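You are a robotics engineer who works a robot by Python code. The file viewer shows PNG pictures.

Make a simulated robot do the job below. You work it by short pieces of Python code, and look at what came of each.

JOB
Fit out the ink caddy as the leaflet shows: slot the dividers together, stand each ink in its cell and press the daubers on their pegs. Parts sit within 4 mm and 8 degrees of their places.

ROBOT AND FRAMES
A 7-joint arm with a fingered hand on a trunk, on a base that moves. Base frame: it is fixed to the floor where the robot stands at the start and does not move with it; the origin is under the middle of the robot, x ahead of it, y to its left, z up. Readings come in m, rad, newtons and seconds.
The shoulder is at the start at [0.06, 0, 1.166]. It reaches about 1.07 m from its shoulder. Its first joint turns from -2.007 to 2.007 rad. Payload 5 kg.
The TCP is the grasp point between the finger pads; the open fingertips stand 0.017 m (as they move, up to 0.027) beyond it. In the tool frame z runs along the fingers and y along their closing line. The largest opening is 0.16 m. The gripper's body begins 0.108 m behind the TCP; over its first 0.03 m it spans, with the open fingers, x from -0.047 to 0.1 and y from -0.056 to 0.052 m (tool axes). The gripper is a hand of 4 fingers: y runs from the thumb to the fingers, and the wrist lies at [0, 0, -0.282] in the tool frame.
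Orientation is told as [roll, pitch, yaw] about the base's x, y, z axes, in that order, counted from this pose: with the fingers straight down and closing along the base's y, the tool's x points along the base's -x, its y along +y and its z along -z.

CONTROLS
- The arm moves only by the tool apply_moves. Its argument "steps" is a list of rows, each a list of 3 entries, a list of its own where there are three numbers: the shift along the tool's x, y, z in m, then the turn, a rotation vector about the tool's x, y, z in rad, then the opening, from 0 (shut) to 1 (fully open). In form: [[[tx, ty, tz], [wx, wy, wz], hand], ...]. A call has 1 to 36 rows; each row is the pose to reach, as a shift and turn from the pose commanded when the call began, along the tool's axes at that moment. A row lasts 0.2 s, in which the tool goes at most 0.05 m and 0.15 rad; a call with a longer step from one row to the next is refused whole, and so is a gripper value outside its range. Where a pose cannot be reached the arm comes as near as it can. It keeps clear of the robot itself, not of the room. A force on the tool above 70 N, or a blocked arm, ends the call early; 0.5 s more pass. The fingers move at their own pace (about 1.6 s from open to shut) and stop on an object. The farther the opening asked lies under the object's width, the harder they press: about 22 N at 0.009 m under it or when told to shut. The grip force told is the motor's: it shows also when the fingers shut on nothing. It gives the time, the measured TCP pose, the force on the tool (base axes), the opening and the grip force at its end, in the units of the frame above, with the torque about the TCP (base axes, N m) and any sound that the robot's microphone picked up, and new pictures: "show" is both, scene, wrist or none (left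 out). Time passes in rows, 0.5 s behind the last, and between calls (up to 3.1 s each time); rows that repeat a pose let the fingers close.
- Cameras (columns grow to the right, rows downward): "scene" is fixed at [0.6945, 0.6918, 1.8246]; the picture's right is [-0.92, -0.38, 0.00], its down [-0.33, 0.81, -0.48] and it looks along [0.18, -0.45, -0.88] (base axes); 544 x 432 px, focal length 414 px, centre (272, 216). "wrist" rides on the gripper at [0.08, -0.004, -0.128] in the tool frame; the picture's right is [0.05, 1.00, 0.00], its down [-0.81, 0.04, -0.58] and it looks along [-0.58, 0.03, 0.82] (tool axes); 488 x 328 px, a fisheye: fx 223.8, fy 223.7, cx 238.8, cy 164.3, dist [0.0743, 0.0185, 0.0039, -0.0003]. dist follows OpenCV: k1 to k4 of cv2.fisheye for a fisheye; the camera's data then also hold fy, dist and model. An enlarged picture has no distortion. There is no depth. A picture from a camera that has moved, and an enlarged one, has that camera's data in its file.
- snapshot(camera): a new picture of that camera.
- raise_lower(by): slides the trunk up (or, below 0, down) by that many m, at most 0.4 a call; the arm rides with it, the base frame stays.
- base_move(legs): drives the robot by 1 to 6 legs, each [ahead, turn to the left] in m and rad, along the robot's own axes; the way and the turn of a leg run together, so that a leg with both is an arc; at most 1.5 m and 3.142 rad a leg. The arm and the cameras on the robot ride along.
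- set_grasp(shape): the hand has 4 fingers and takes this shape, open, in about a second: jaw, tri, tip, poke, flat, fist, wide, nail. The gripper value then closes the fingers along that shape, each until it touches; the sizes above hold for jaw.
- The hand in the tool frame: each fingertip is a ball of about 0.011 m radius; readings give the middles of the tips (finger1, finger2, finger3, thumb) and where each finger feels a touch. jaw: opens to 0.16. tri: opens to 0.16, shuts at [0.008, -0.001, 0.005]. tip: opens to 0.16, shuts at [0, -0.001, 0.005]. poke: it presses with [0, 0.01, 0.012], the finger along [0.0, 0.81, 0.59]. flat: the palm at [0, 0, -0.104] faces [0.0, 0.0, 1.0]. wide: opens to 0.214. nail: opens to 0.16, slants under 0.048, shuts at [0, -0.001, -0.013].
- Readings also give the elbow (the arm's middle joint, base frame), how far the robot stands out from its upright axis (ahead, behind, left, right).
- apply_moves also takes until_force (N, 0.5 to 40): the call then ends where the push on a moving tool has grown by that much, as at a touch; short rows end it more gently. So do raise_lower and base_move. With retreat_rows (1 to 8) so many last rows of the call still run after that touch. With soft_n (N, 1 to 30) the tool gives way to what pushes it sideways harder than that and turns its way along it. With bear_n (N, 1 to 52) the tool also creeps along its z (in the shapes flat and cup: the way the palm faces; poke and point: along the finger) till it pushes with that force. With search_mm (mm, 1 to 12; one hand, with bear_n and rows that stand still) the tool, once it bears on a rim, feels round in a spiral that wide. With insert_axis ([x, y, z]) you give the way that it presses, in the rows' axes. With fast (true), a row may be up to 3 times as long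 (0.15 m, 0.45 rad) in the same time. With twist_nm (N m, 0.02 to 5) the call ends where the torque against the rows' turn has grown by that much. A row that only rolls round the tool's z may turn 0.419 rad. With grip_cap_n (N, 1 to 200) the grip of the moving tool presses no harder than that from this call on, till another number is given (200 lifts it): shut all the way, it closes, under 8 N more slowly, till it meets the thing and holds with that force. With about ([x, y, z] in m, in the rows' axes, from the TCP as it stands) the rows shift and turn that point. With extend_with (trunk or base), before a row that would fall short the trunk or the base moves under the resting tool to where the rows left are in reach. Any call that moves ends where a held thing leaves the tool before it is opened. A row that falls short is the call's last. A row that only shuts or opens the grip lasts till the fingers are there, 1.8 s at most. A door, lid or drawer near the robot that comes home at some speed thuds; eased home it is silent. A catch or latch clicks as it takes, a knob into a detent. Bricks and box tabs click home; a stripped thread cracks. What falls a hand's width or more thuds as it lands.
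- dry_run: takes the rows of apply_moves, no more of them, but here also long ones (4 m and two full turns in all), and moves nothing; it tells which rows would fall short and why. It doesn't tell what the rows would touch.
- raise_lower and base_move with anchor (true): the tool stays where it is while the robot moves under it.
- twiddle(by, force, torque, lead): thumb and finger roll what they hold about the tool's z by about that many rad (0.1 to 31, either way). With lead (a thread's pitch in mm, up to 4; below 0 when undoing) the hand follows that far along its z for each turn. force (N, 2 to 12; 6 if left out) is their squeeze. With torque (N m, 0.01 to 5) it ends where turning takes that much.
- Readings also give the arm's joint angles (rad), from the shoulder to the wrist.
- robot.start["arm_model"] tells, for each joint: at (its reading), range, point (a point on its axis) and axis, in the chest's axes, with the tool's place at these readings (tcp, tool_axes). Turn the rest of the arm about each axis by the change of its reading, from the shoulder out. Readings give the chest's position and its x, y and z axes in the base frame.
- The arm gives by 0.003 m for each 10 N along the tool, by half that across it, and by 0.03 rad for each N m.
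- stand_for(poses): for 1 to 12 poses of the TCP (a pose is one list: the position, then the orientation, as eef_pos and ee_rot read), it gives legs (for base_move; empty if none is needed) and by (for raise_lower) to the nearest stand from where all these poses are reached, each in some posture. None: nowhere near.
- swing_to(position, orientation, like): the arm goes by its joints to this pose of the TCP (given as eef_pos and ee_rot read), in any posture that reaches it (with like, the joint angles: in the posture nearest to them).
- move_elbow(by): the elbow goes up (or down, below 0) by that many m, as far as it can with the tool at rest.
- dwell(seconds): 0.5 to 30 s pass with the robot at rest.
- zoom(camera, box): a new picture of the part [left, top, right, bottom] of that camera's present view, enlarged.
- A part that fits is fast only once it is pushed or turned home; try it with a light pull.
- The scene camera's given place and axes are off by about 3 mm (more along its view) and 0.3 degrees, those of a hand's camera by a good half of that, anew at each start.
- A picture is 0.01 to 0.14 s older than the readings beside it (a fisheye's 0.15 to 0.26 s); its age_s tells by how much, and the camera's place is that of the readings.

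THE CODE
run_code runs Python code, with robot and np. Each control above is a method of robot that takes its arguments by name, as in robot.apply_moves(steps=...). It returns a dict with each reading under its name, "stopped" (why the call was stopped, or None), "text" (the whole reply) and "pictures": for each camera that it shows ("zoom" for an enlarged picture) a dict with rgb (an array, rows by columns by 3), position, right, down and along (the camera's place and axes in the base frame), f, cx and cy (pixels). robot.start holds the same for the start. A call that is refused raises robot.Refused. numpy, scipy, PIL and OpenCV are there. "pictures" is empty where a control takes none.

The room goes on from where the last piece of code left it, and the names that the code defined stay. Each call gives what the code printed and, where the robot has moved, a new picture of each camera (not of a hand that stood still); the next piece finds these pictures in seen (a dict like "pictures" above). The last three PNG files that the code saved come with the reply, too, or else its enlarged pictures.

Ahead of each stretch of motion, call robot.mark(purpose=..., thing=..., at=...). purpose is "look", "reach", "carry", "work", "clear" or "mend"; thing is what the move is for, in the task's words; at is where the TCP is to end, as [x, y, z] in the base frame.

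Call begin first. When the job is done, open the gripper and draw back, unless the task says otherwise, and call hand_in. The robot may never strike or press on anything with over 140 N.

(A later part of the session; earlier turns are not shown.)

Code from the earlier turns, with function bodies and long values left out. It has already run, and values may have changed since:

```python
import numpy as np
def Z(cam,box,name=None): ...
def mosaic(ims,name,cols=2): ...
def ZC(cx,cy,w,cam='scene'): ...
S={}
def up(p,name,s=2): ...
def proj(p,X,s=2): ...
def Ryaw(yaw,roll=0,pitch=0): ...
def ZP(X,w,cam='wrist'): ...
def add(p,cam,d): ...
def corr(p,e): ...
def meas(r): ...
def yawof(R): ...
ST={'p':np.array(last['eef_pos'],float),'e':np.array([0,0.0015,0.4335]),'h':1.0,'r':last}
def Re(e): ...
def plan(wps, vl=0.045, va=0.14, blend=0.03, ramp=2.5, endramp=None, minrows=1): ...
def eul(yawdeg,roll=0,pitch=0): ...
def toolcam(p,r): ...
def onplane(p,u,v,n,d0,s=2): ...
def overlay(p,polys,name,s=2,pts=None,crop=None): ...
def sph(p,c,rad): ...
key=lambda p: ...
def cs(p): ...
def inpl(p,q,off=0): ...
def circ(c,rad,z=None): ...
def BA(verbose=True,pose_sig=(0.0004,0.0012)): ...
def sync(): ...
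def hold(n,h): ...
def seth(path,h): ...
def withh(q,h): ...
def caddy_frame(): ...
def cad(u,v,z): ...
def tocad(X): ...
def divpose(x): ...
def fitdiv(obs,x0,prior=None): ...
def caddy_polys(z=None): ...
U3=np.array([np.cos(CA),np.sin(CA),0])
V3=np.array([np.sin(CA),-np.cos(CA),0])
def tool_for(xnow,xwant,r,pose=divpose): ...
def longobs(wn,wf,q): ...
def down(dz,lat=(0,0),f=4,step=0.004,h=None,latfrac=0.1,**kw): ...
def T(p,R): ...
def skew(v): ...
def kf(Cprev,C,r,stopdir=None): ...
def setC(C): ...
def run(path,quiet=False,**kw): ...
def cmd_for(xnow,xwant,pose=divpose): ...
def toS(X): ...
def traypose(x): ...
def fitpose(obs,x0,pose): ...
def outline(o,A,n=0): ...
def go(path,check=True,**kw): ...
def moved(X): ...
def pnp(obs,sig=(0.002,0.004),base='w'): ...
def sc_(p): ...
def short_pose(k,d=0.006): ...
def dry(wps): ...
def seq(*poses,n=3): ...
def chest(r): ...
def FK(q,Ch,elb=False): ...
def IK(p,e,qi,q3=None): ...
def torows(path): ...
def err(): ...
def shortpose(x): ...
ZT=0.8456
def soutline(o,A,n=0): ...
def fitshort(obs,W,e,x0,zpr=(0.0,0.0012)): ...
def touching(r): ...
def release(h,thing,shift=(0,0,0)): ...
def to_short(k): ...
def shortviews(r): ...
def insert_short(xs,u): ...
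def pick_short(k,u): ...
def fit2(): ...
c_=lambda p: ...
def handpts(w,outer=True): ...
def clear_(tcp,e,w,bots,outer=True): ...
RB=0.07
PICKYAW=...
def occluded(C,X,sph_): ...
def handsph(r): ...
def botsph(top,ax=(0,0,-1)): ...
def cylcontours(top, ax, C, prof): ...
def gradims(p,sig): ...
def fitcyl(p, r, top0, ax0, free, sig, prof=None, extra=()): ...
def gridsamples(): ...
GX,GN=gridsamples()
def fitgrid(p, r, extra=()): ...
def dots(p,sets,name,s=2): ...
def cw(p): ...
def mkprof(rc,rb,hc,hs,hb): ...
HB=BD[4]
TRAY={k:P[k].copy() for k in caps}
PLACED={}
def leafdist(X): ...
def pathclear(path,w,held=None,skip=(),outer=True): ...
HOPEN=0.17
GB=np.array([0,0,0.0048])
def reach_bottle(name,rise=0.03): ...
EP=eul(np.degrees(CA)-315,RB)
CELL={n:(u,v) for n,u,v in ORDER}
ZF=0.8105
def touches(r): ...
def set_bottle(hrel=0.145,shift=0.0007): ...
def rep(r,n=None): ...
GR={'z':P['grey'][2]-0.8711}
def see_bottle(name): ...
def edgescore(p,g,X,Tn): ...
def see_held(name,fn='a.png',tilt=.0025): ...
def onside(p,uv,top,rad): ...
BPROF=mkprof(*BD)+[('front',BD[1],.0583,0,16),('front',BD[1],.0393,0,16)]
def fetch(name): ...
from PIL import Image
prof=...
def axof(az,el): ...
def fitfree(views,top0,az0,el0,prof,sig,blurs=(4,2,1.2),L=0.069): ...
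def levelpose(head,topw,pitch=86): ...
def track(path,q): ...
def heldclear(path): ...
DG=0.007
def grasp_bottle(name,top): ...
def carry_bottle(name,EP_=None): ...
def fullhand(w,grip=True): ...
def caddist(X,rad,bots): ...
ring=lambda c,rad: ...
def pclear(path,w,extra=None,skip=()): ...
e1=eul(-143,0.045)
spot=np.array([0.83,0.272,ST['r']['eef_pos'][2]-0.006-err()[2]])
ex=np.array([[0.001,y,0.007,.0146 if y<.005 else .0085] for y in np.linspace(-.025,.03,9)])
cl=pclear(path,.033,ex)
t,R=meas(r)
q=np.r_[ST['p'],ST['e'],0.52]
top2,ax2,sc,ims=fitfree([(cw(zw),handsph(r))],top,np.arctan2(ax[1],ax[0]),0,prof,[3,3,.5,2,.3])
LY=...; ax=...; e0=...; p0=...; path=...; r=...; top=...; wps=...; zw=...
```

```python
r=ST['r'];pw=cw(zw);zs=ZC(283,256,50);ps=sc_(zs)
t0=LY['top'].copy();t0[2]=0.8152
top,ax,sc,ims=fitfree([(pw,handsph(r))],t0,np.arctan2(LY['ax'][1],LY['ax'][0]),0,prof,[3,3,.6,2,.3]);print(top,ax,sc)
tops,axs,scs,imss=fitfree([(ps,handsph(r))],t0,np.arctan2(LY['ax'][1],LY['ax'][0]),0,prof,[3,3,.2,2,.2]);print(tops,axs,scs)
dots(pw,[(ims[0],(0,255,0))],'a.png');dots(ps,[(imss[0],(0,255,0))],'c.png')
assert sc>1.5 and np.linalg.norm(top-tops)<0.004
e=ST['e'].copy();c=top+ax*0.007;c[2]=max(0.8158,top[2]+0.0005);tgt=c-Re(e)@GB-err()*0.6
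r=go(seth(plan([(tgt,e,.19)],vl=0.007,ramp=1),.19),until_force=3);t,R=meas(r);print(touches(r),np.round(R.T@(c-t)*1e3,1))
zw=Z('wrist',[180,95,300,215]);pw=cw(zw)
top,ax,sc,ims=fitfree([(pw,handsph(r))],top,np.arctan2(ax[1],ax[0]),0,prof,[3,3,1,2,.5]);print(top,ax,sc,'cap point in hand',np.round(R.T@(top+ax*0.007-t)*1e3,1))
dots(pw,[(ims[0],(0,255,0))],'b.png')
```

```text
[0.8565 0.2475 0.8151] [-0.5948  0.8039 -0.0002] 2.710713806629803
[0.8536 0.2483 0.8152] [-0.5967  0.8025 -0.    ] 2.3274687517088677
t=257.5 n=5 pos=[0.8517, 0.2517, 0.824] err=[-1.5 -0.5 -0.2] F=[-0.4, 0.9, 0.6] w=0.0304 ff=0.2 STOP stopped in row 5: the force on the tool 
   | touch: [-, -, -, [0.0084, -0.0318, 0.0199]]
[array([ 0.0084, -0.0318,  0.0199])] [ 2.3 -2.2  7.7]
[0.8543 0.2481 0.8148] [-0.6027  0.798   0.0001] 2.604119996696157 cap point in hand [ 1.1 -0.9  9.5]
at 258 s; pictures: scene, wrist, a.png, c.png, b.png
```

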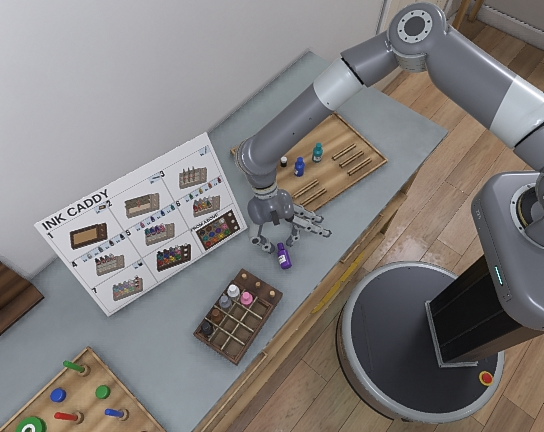

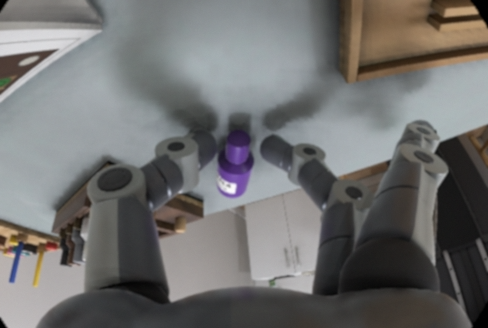

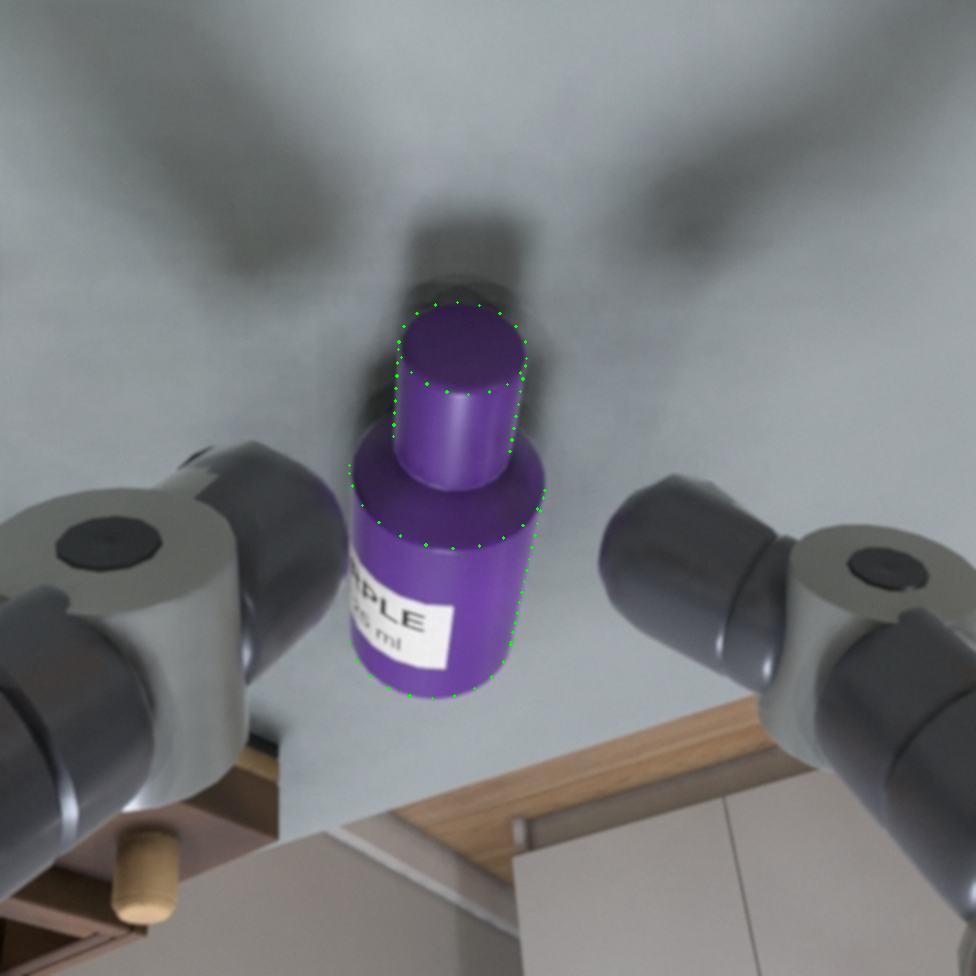

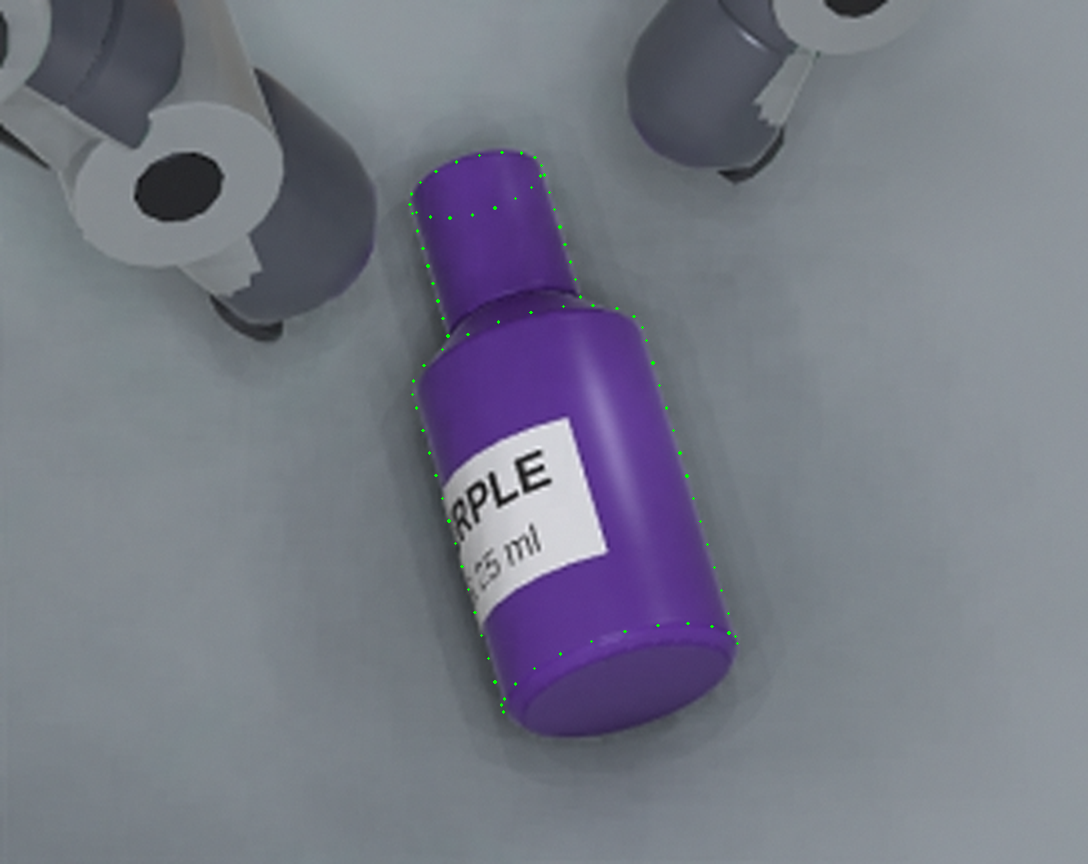

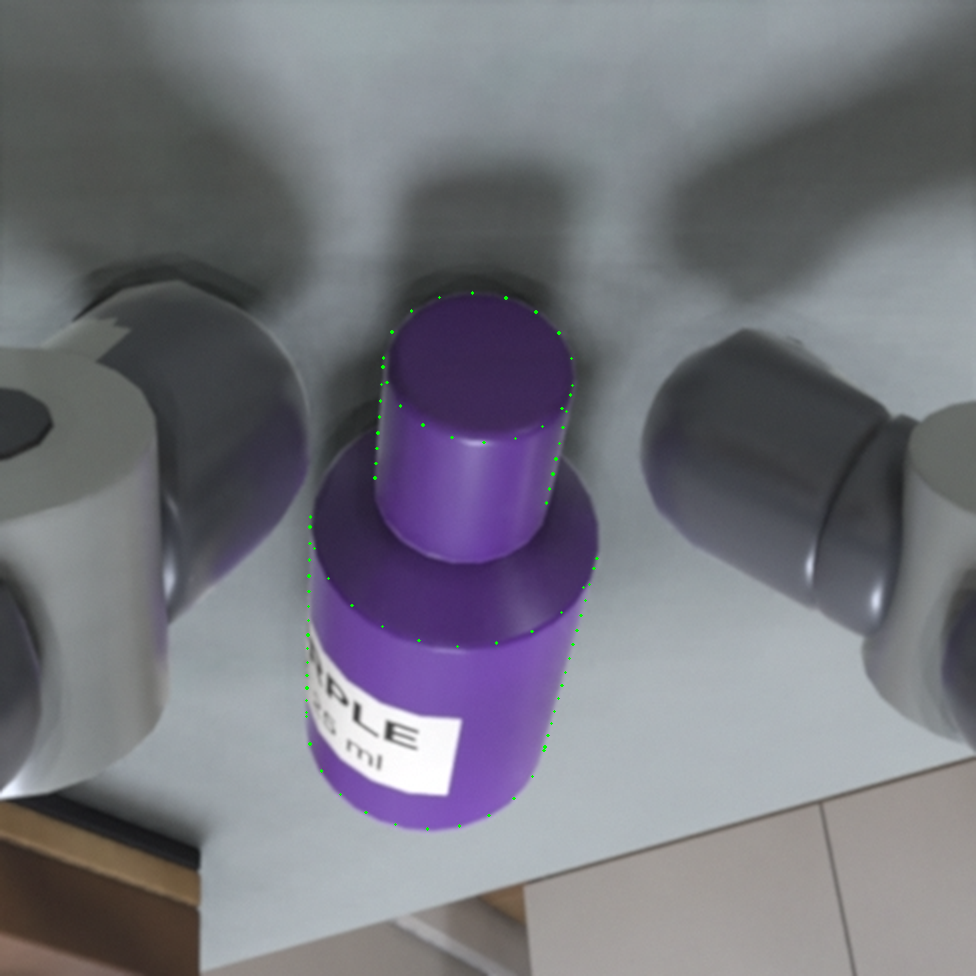

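```python
e0=ST['e'].copy();e=e0.copy();e[0]=0.0;piv=np.array([0.0084,-0.0318,0.0199])
p1=ST['p']+Re(e0)@piv-Re(e)@piv+[0,0,0.0002]+Re(e)[:,1]*[1,1,0]*(-0.0015)
print(np.round((p1-ST['p'])*1e3,1))
r=go(seth(plan([(p1,e,.19)],va=0.05,ramp=1),.19),until_force=3);print(touches(r),r['ee_rot'],r['fingertips'])
zw=Z('wrist',[180,95,300,215]);pw=cw(zw);t,R=meas(r)
top,ax,sc,ims=fitfree([(pw,handsph(r))],top,np.arctan2(ax[1],ax[0]),0,prof,[3,3,1,2,.5]);print(top,ax,sc,'cap point in hand',np.round(R.T@(top+ax*0.007-t)*1e3,1))
dots(pw,[(ims[0],(0,255,0))],'b.png')
```

```text
[-1.5  0.5 -2.9]
t=258.6 n=3 pos=[0.8512, 0.2526, 0.8196] err=[-0.3 -0.  -1.6] F=[0.3, 0.2, -0.3] w=0.031 ff=0.1 
   | touch: [-, -, -, [0.0079, -0.0312, 0.0195]]
[array([ 0.0079, -0.0312,  0.0195])] [-0.003, -0.377, 2.218] [[0.0301, 0.1219, -0.0128], [0.0003, 0.0248, 0.0059], [-0.03, 0.1219, -0.0128], [-0.0001, -0.0273, 0.0039]]
[0.8543 0.2477 0.8143] [-0.5993  0.8005  0.0012] 2.5934701012054733 cap point in hand [0.8 0.4 5.3]
at 259 s; pictures: scene, wrist, b.png
```

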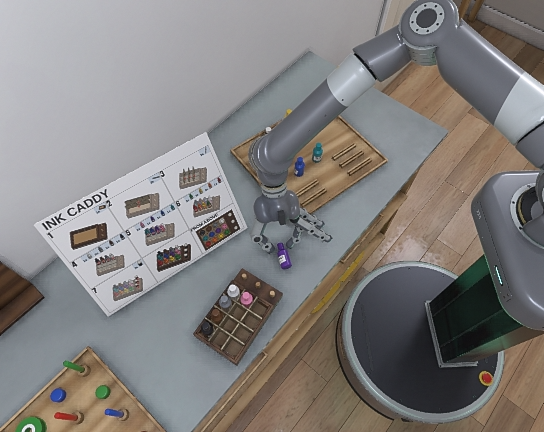

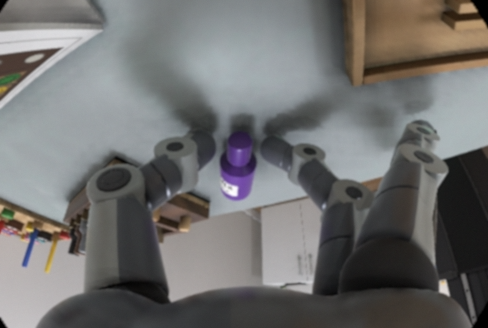

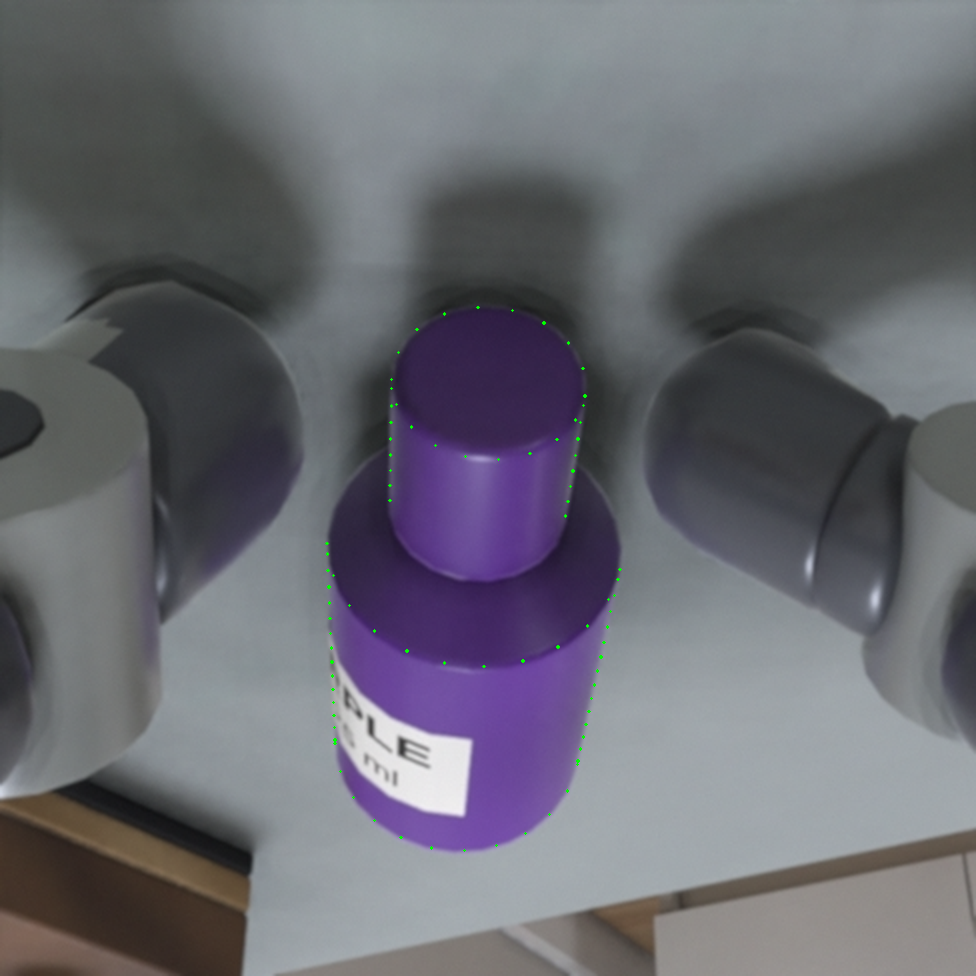

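```python
q=np.r_[ST['p']+[0,0,0.0009],ST['e'],0]
r=run([q,q,q,q],grip_cap_n=8);print(touches(r),r['fingertips'])
tc=touches(r)
if 0.008<r['width']<0.02 and r['finger_force']>4:
    path=plan([(ST['p']+[0,0,0.015],ST['e'],0)],vl=0.005,ramp=2,endramp=1)
    r=go(path);print(touches(r),r['fingertips'])
zw=Z('wrist',[180,95,300,215]);pw=cw(zw);t,R=meas(r)
top,ax,sc,ims=fitfree([(pw,handsph(r))],t+R@([0.0008,0,.0055]-0.007*(R.T@ax)),np.arctan2(ax[1],ax[0]),0,prof,[3,3,2,2,3]);print(top,ax,sc,'cap point in hand',np.round(R.T@(top+ax*0.007-t)*1e3,1))
HTOP=R.T@(top-t);HAX=R.T@ax;print(HTOP,HAX)
dots(pw,[(ims[0],(0,255,0))],'b.png')
```

```text
t=260.9 n=4 pos=[0.8512, 0.2522, 0.8229] err=[-0.3 -0.4  1.6] F=[0.0, -0.5, 1.6] w=0.0144 ff=8.3 
   | touch: [[0.0336, 0.1021, 0.0104], [-0.0005, 0.0084, 0.0058], -, [0.0003, -0.0076, 0.0057]]
[array([0.0336, 0.1021, 0.0104]), array([-0.0005,  0.0084,  0.0058]), array([ 0.0003, -0.0076,  0.0057])] [[0.0297, 0.1024, 0.0003], [-0.0002, 0.0174, 0.0063], [-0.0301, 0.1, 0.0026], [0.0004, -0.0183, 0.0035]]
t=262.1 n=4 pos=[0.851, 0.2516, 0.8373] err=[-0.5 -1.   0.4] F=[1.0, -0.5, -1.0] w=0.0144 ff=7.5 
   | touch: [-, [-0.0001, 0.0089, 0.0058], -, [-0.0003, -0.0085, 0.0046]]
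[array([-0.0001,  0.0089,  0.0058]), array([-0.0003, -0.0085,  0.0046])] [[0.0302, 0.095, 0.0036], [-0.0002, 0.0174, 0.0063], [-0.0296, 0.0934, 0.0039], [0.0004, -0.0183, 0.0035]]
[0.8548 0.2476 0.8307] [-0.5919  0.8058 -0.019 ] 2.5003753747690403 cap point in hand [ 1.  -0.7  6.9]
[ 0.0075 -0.0006  0.0042] [-0.9225 -0.0104  0.3858]
at 262 s; pictures: scene, wrist, b.png
```

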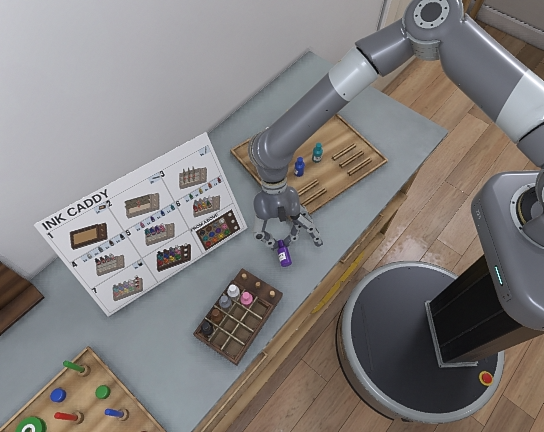

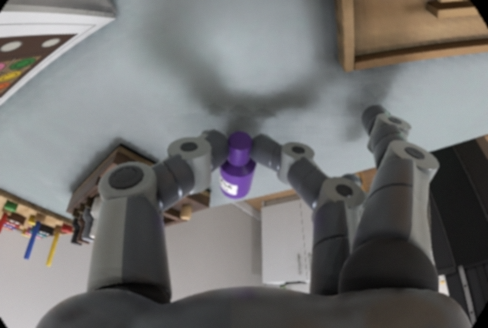

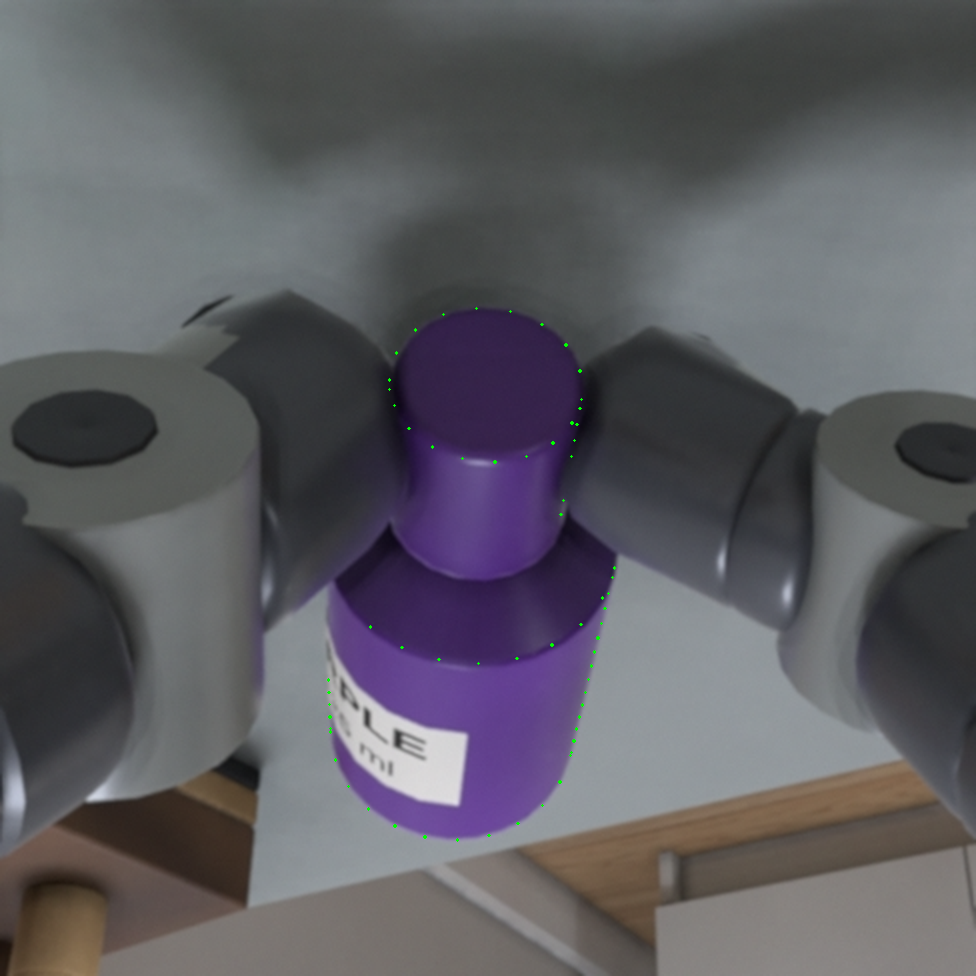

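```python
Ch=T(np.array(r['chest position']),np.array(r['chest axes']).T);qn=np.array(r['joint angles'])
eF=np.array([0.0,np.radians(67.6),np.radians(-233.5)]);print(Re(eF)@HAX)
pF=cad(-.018,0.0003,ZF+HB)-Re(eF)@HTOP;hov=pF+[0,0,0.035+0.009]
p0,e0=ST['p'].copy(),ST['e'].copy()
wps=[(p0+[-0.005,0.01,0.075],e0+(eF-e0)*.12,0),(np.r_[0.835,0.38,0.965],e0+(eF-e0)*.7,0),(hov-0.012*V3+0.004*U3+[0,0,0.035],eF,0),(hov,eF,0)]
path=plan(wps,vl=0.024,va=0.11,blend=[0.035,0.06,0.015],ramp=4,endramp=5)
ex=np.array([np.r_[HTOP+HAX*s_,.0085 if s_<.022 else .0146] for s_ in np.linspace(0.005,HB-.008,8)])
Q=track(path,qn);print(len(path),pclear(path,.006,ex),np.round(np.abs(np.diff(Q,axis=0)).max(0),2),np.round(Q[-1],2))
full=path+[np.r_[hov-[0,0,.01*i],eF,0] for i in range(1,6)]
print(robot.dry_run(steps=torows(full))['text'][:300])
```

```text
[ 0.0114  0.0021 -0.9999]
21 {'rim': 14.3, 'deck': 54.5, 'div': 8.4, 'peg': 49.5, 'bot': 7.0, 'leaf': 65.3} [0.12 0.1  0.06 0.14 0.07 0.12 0.15] [-0.32  1.34  0.34  1.29  2.4  -1.95  1.75]
every row is in reach
fingertips at the last pose, as now bent (base frame): [[0.804, 0.403, 0.893], [0.861, 0.457, 0.864], [0.791, 0.422, 0.837], [0.888, 0.48, 0.865]]
at 262 s; pictures: scene, wrist
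```

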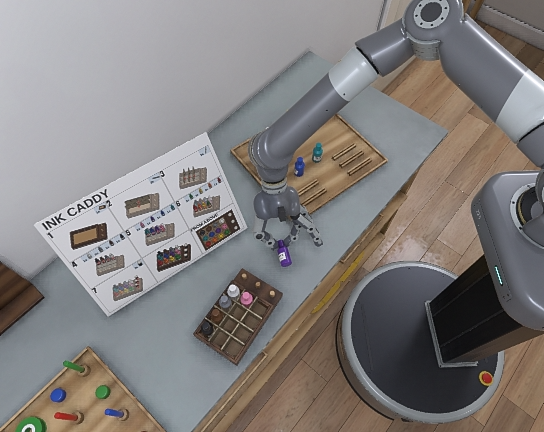

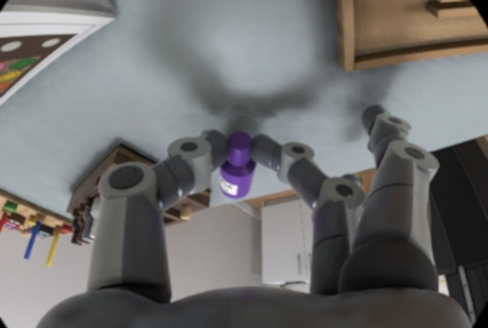

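```python
robot.mark(purpose='mend',thing='purple ink',at=pF.tolist())
r=go(path);print(r['joint angles'],r['ee_rot'],r['fingertips'])
def see_slant(name):
    r=ST['r'];t,R=meas(r);pw=cw(Z('wrist',[170,105,310,245]));others=[botsph(v) for v in PLACED.values()]
    top,ax,sc,X=fitcyl(pw,r,t+R@HTOP,R@HAX,[0,1,2,3,4],[.002,.002,.002,.003,.003],prof=BPROF[:7],extra=others)
    pg=cw(Z('wrist',[150,130,330,310]));d,sg,XG=fitgrid(pg,r,extra=others+[botsph(top,ax)])
    u,v=CELL[name];off=tocad(top+ax*HB)-np.r_[u,v,ZT]-d
    print('in hand',np.round(R.T@(top-t)*1e3,1),np.round(R.T@ax,3),sc,'tilt',np.round((tocad(top)-tocad(top+ax*HB))*1e3,1),'grid',np.round(d*1e3,1),sg,'off',np.round(off*1e3,1))
    dots(pw,[(X,(0,255,0))],'a.png');dots(pg,[(XG,(255,0,0))],'b.png')
    ps=sc_(ZC(238,308,60));X2,_=cylcontours(top,ax,ps['position'],BPROF[:7]);dots(ps,[(X2,(0,255,0)),(GX,(255,0,0))],'c.png')
    return off
off=see_slant('purple')
```

```text
t=266.7 n=21 pos=[0.8712, 0.4731, 0.9164] err=[ 0.3  1.8 -1.7] F=[-0.1, 0.4, -0.4] w=0.0145 ff=7.8 
   | touch: [-, [-0.0003, 0.0094, 0.006], -, [0.0007, -0.0083, 0.0052]]
[-0.335, 1.337, 0.312, 1.278, 2.414, -1.941, 1.733] [0.012, 1.184, 2.22] [[0.0302, 0.095, 0.0036], [-0.0002, 0.0174, 0.0063], [-0.0296, 0.0934, 0.0039], [0.0004, -0.0183, 0.0035]]
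in hand [6.8 0.7 4. ] [-0.932 -0.012  0.362] 2.617779147242448 tilt [-1.1  0.4 68.9] grid [ 0.6  0.7 -0.2] 0.5768372152804435 off [ 1.7 -2.1  7. ]
at 267 s; pictures: scene, wrist, a.png, b.png, c.png
```

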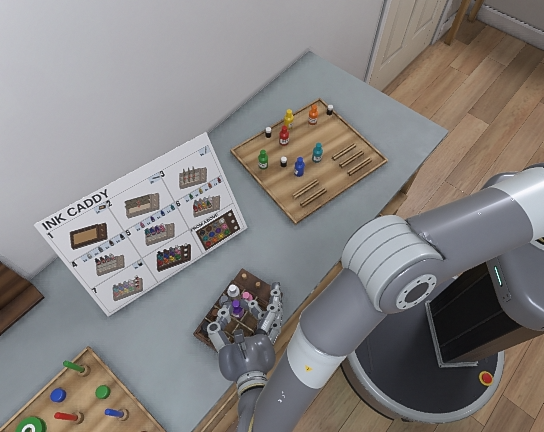

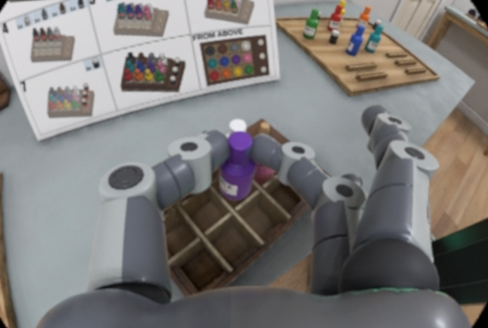

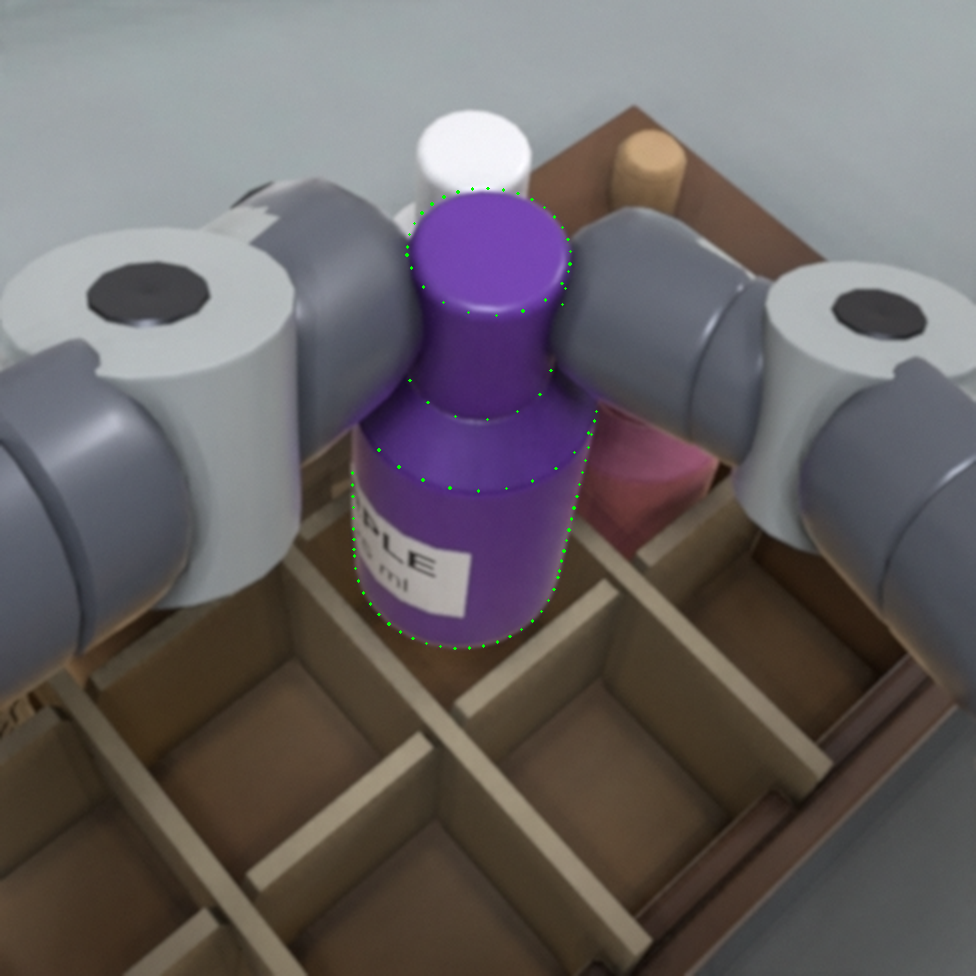

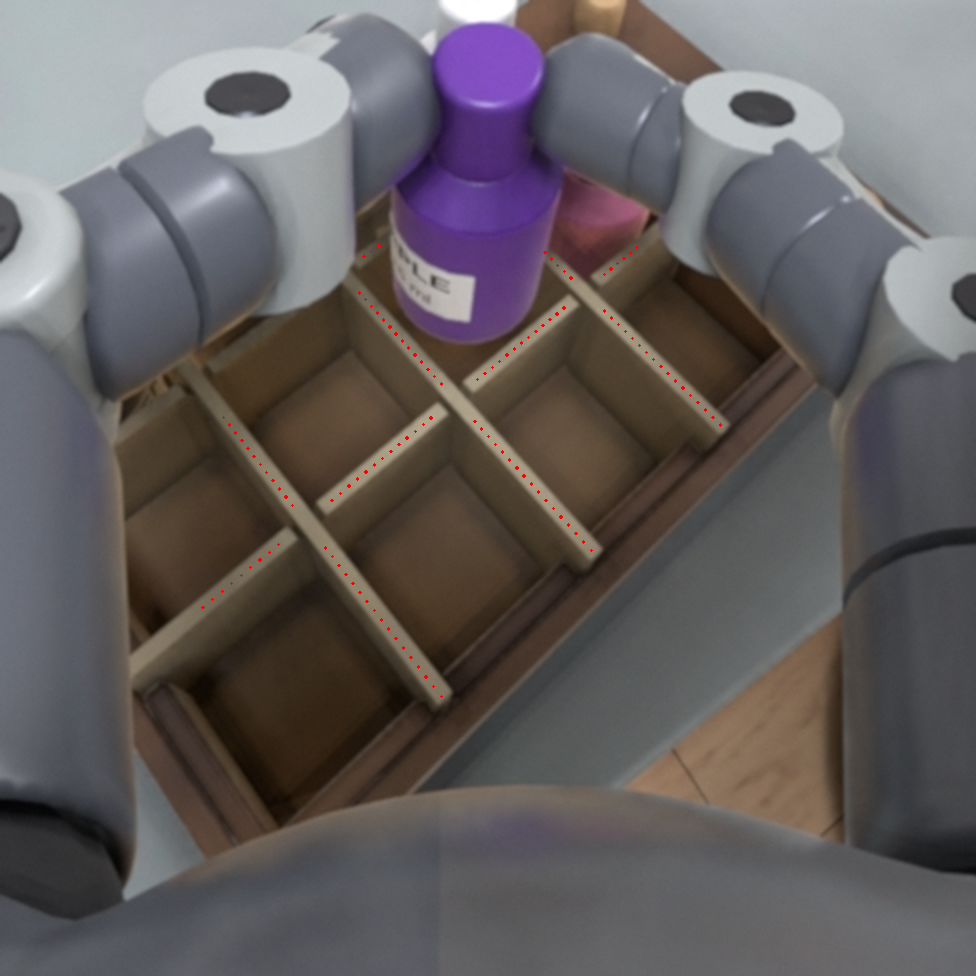

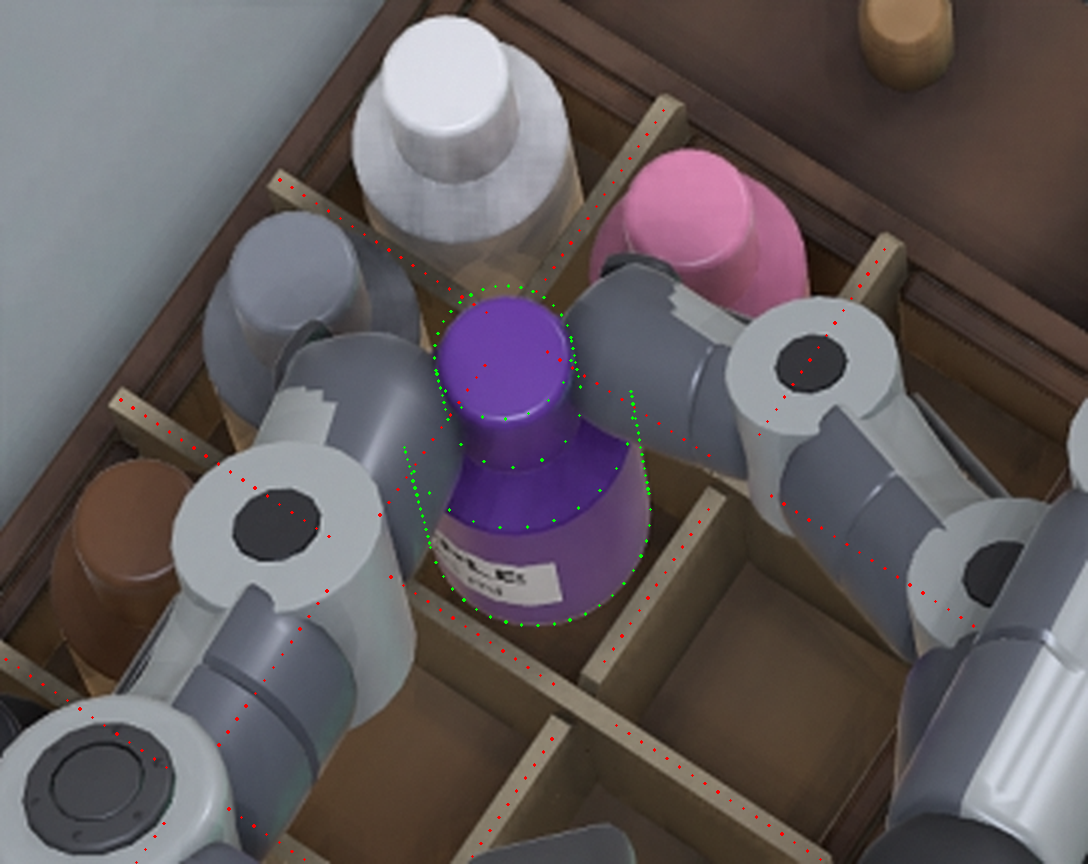

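```python
p0=ST['p'].copy();e=ST['e'].copy();L=-0.0018*U3+0.0017*V3;z0=ST['r']['eef_pos'][2];dz=off[2]+ZT-ZF
first=np.r_[p0+L-[0,0,0.002],e,0];n=9
path=[first]+[np.r_[first[:3]-[0,0,(dz+0.003)*(i+1)/n],e,0] for i in range(n)]
r=go(path,until_force=3);went=z0-r['eef_pos'][2];print('went',went,'of',dz,r['ee_rot'],touches(r))
if abs(went-dz)<0.004:
    robot.mark(purpose='clear',thing='purple ink',at=(ST['p']+[0,0,0.05]).tolist())
    q=np.r_[ST['p']+Re(e)[:,1]*0.0006,ST['e'],0.15];r=run([q,q,q]);print(r['fingertips'],touches(r))
    PLACED['purple']=cad(-.018,0,ZF+HB)
zw=Z('wrist',[170,105,310,245]);up(zw,'a.png');zs=ZC(238,308,60);up(zs,'c.png')
```

```text
t=269.5 n=10 pos=[0.8737, 0.4709, 0.8747] err=[1.4 1.4 0. ] F=[0.9, -0.8, 2.7] w=0.0149 ff=8.2 STOP stopped in row 10: the force on the tool
   | touch: [-, [-0.0008, 0.0094, 0.0063], -, [0.0014, -0.008, 0.0044]]
went 0.04169999999999996 of 0.04205489614861935 [0.012, 1.184, 2.22] [array([-0.0008,  0.0094,  0.0063]), array([ 0.0014, -0.008 ,  0.0044])]
t=271.3 n=3 pos=[0.8715, 0.4706, 0.8728] err=[-0.5  1.3 -1.9] F=[-0.1, -0.7, 0.2] w=0.0239 ff=0.1 
[[0.0305, 0.1217, -0.0119], [-0.0005, 0.022, 0.0063], [-0.0299, 0.124, -0.0142], [0.0, -0.0237, 0.0034]] []
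at 271 s; pictures: scene, wrist, a.png, c.png
```

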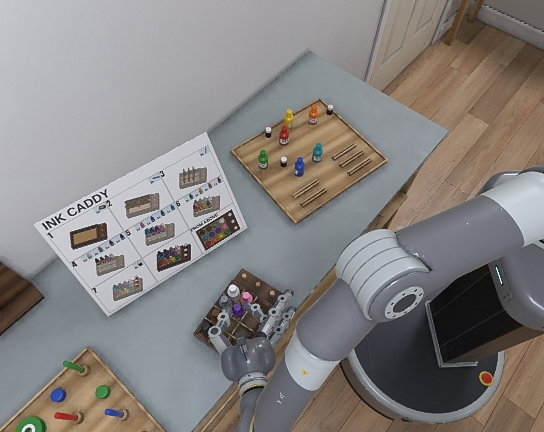

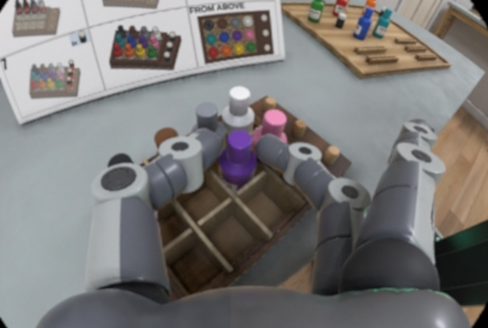

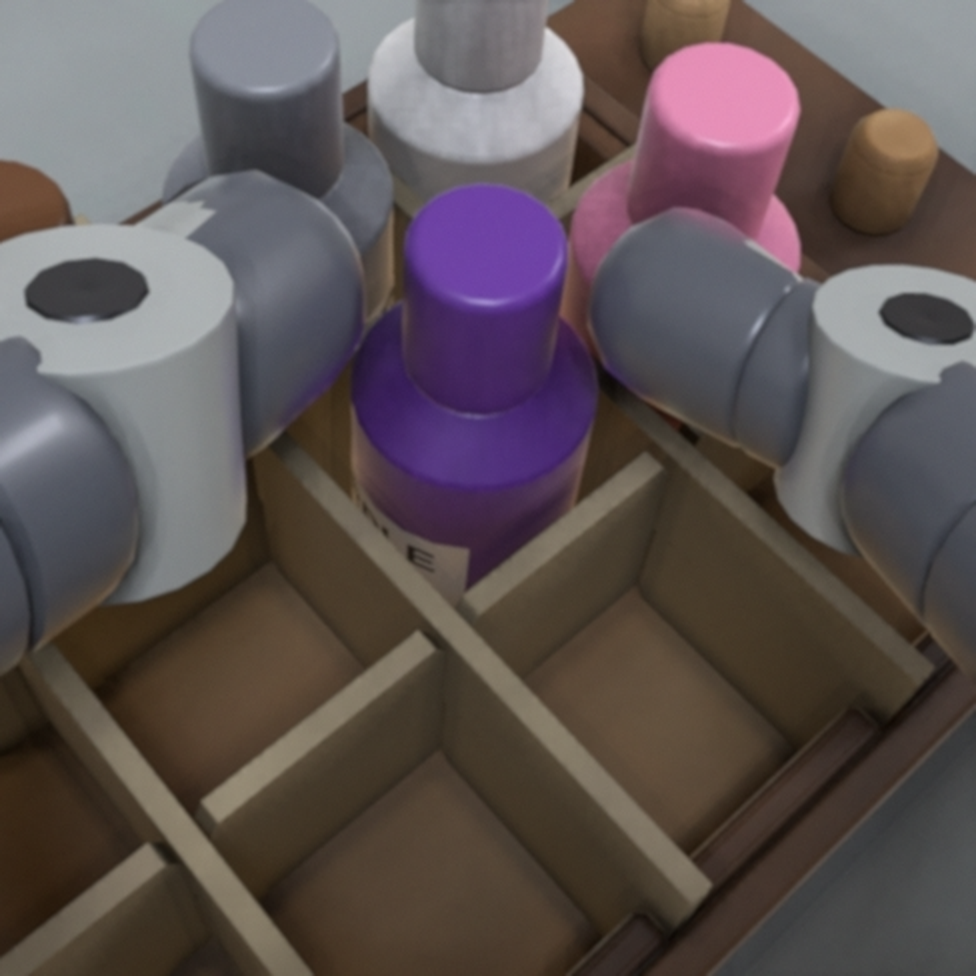

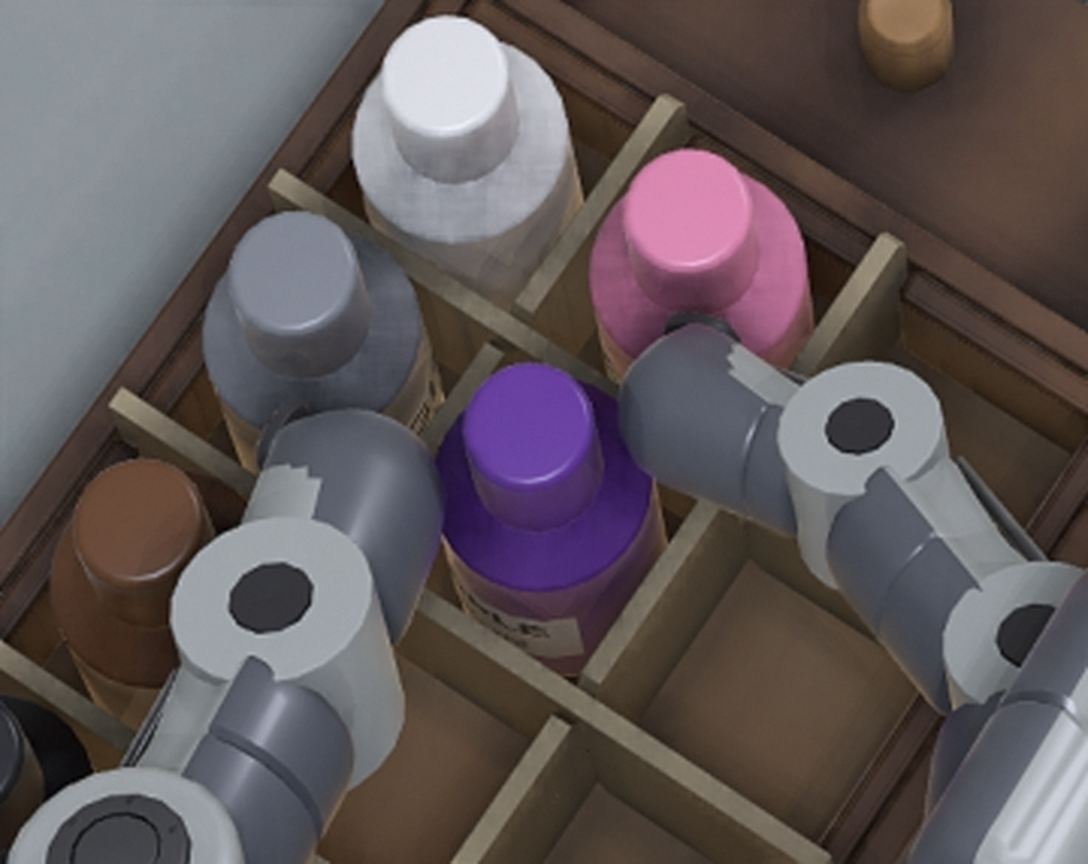

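```python
r=ST['r'];Ch=T(np.array(r['chest position']),np.array(r['chest axes']).T);qn=np.array(r['joint angles'])
name='blue';PICKYAW['blue']=-275
e=eul(PICKYAW[name],RB);tgt=TRAY[name]-[0,0,DG]-Re(e)@GB;hov=tgt+[0,0,DG+0.024]
p0,e0,h0=ST['p'].copy(),ST['e'].copy(),ST['h']
wps=[(np.r_[p0[:2],0.945],e0,h0),(np.r_[0.87,0.23,0.955],e0+(e-e0)*[.5,.7,.5],h0),(np.r_[tgt[:2],0.94],e,h0),(hov,e,h0)]
path=plan(wps,vl=0.045,va=0.14,blend=[0.03,0.15,0.03],ramp=4,endramp=5)
for q in path: q[6]=h0 if (q[2]<p0[2]+.03 and np.linalg.norm(q[:2]-p0[:2])<.05) else HOPEN
Q=track(path,qn);print(len(path),np.round(np.abs(np.diff(Q,axis=0)).max(0),2),Q[:,3].max(),np.round(Q[-1],2))
hp=fullhand(.0115);print([caddist(q[:3]+hp[:,:3]@Re(q[3:6]).T,hp[:,3],list(PLACED.values())+list(TRAY.values()))['bot'] for q in path])
cl=pclear(path,.0115);print(cl);assert cl['leaf']>15
robot.mark(purpose='reach',thing='blue ink',at=tgt.tolist())
r=go(path);print(r['joint angles'],r['chest position'],touches(r))
top,sc,i1=see_bottle(name);Image.fromarray(i1).save('a.png')
S['last']=ZC(238,314,110);up(S['last'],'b.png')
```

```text
17 [0.18 0.11 0.06 0.14 0.06 0.13 0.13] 1.8920225407338704 [ 1.28  1.06  0.75  1.68  2.49 -1.02  0.71]
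[2.8, 13.7, 40.8, 52.6, 54.0, 70.4, 96.5, 129.4, 169.6, 171.8, 138.4, 98.7, 66.3, 50.3, 35.7, 21.1, 15.1]
{'rim': 7.5, 'deck': 16.0, 'div': 17.5, 'peg': 23.5, 'bot': 2.1, 'leaf': 85.9}
t=275.1 n=17 pos=[0.8883, 0.005, 0.9044] err=[-1.2  0.2  0.6] F=[-0.2, -0.2, 0.6] w=0.0274 ff=0.1 
[1.271, 1.056, 0.745, 1.689, 2.498, -1.016, 0.703] [0.308, 0.142, 1.2756] []
blue seen - map [-0.4  0.4 -0.1] score 2.22
at 275 s; pictures: scene, wrist, a.png, b.png
```

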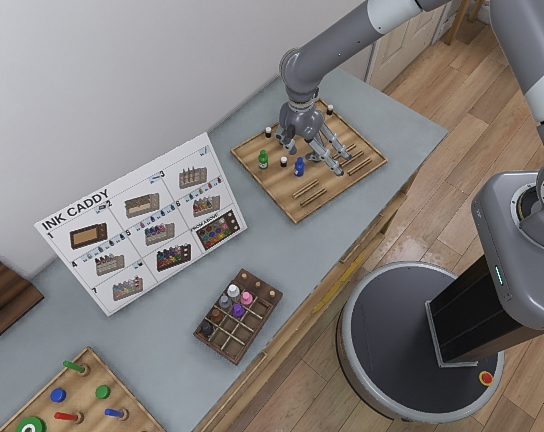

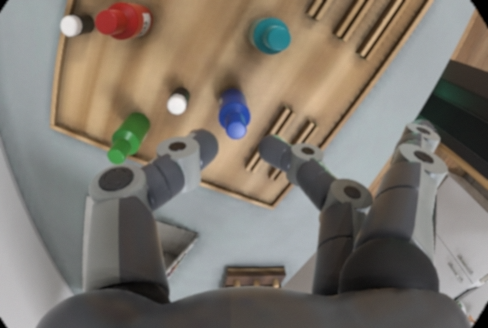

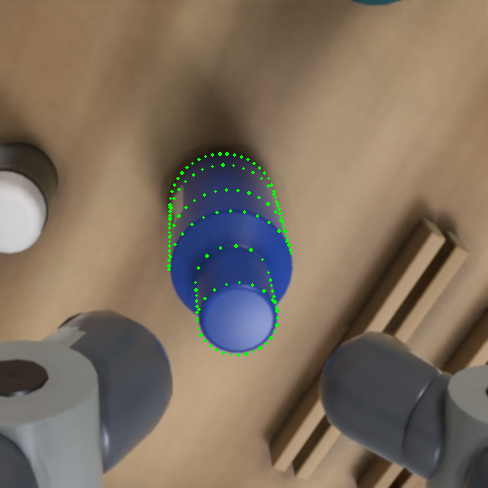

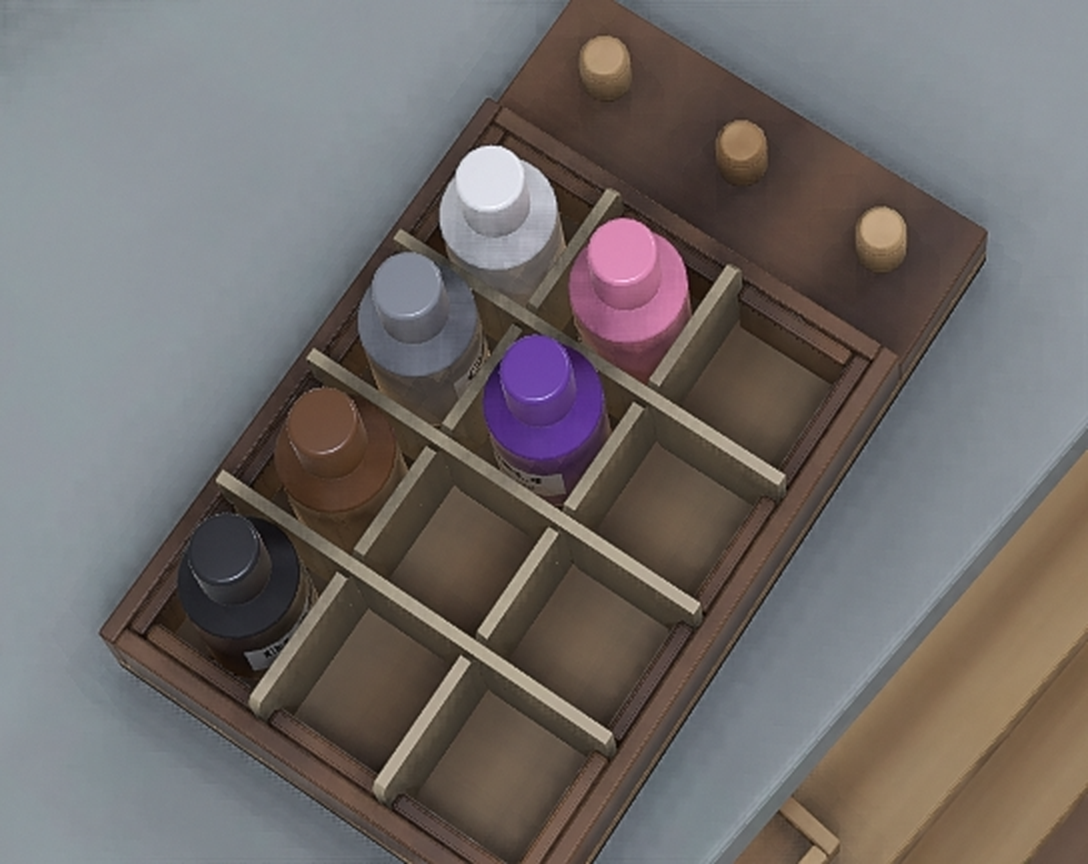

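```python
def inhand(tag):
    r=ST['r'];t,R=meas(r);pb=Z('wrist',[195,85,285,175]);b=cw(pb);g=t+R@GB
    top,ax,sc,X=fitcyl(b,r,np.r_[g[:2],t[2]+GR['z']],(0,0,-1),[0,1,2,3,4],[.002,.002,.0006,.0025,.0025])
    print(tag,'top in hand',np.round(R.T@(top-t)*1e3,1),'bottom',np.round(R.T@(top+ax*HB-t)*1e3,1),round(sc,2));return pb['rgb']
grasp_bottle(name,top);print(ST['r']['fingertips'],GR);im1=inhand('closed')
robot.mark(purpose='carry',thing='blue ink',at=(cad(.018,0,ZF+HB-DG)-Re(EP)@GB).tolist())
r=go(plan([(ST['p']+[0,0,0.006],ST['e'],0)],vl=0.002,ramp=1.5,endramp=1));print(r['fingertips']);im2=inhand('lifted')
mosaic([im1,im2],'a.png')
```

```text
t=276.8 n=5 pos=[0.8884, 0.007, 0.8726] err=[-1.5  1.9  0. ] F=[-0.4, -0.6, 0.4] w=0.0274 ff=0.1 
t=278.5 n=2 pos=[0.8882, 0.0071, 0.8727] err=[-1.4  1.8  0.1] F=[0.7, 0.2, -0.6] w=0.0135 ff=7.9 
   | touch: [-, [-0.0001, 0.0085, 0.0052], -, [-0.0005, -0.0078, 0.0049]]
[[0.0299, 0.1062, 0.0011], [0.0003, 0.0166, 0.0063], [-0.0296, 0.1071, -0.0023], [0.0001, -0.0178, 0.0043]] {'z': np.float64(0.002306803334561458)}
closed top in hand [-1.2 -1.7 -2.1] bottom [-0.5 -7.1 66.6] 2.08
t=279.8 n=4 pos=[0.8895, 0.0055, 0.878] err=[ 0.1  0.  -0.6] F=[0.0, -0.4, -0.3] w=0.0135 ff=8.3 
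   | touch: [-, [0.0002, 0.0095, 0.005], -, [0.0001, -0.008, 0.0048]]
[[0.0307, 0.099, 0.0029], [0.0003, 0.0166, 0.0063], [-0.0296, 0.0948, 0.004], [0.0001, -0.0178, 0.0043]]
lifted top in hand [-0.4  0.6 -2.1] bottom [-0.  -4.6 66.6] 2.15
at 280 s; pictures: scene, wrist, a.png
```

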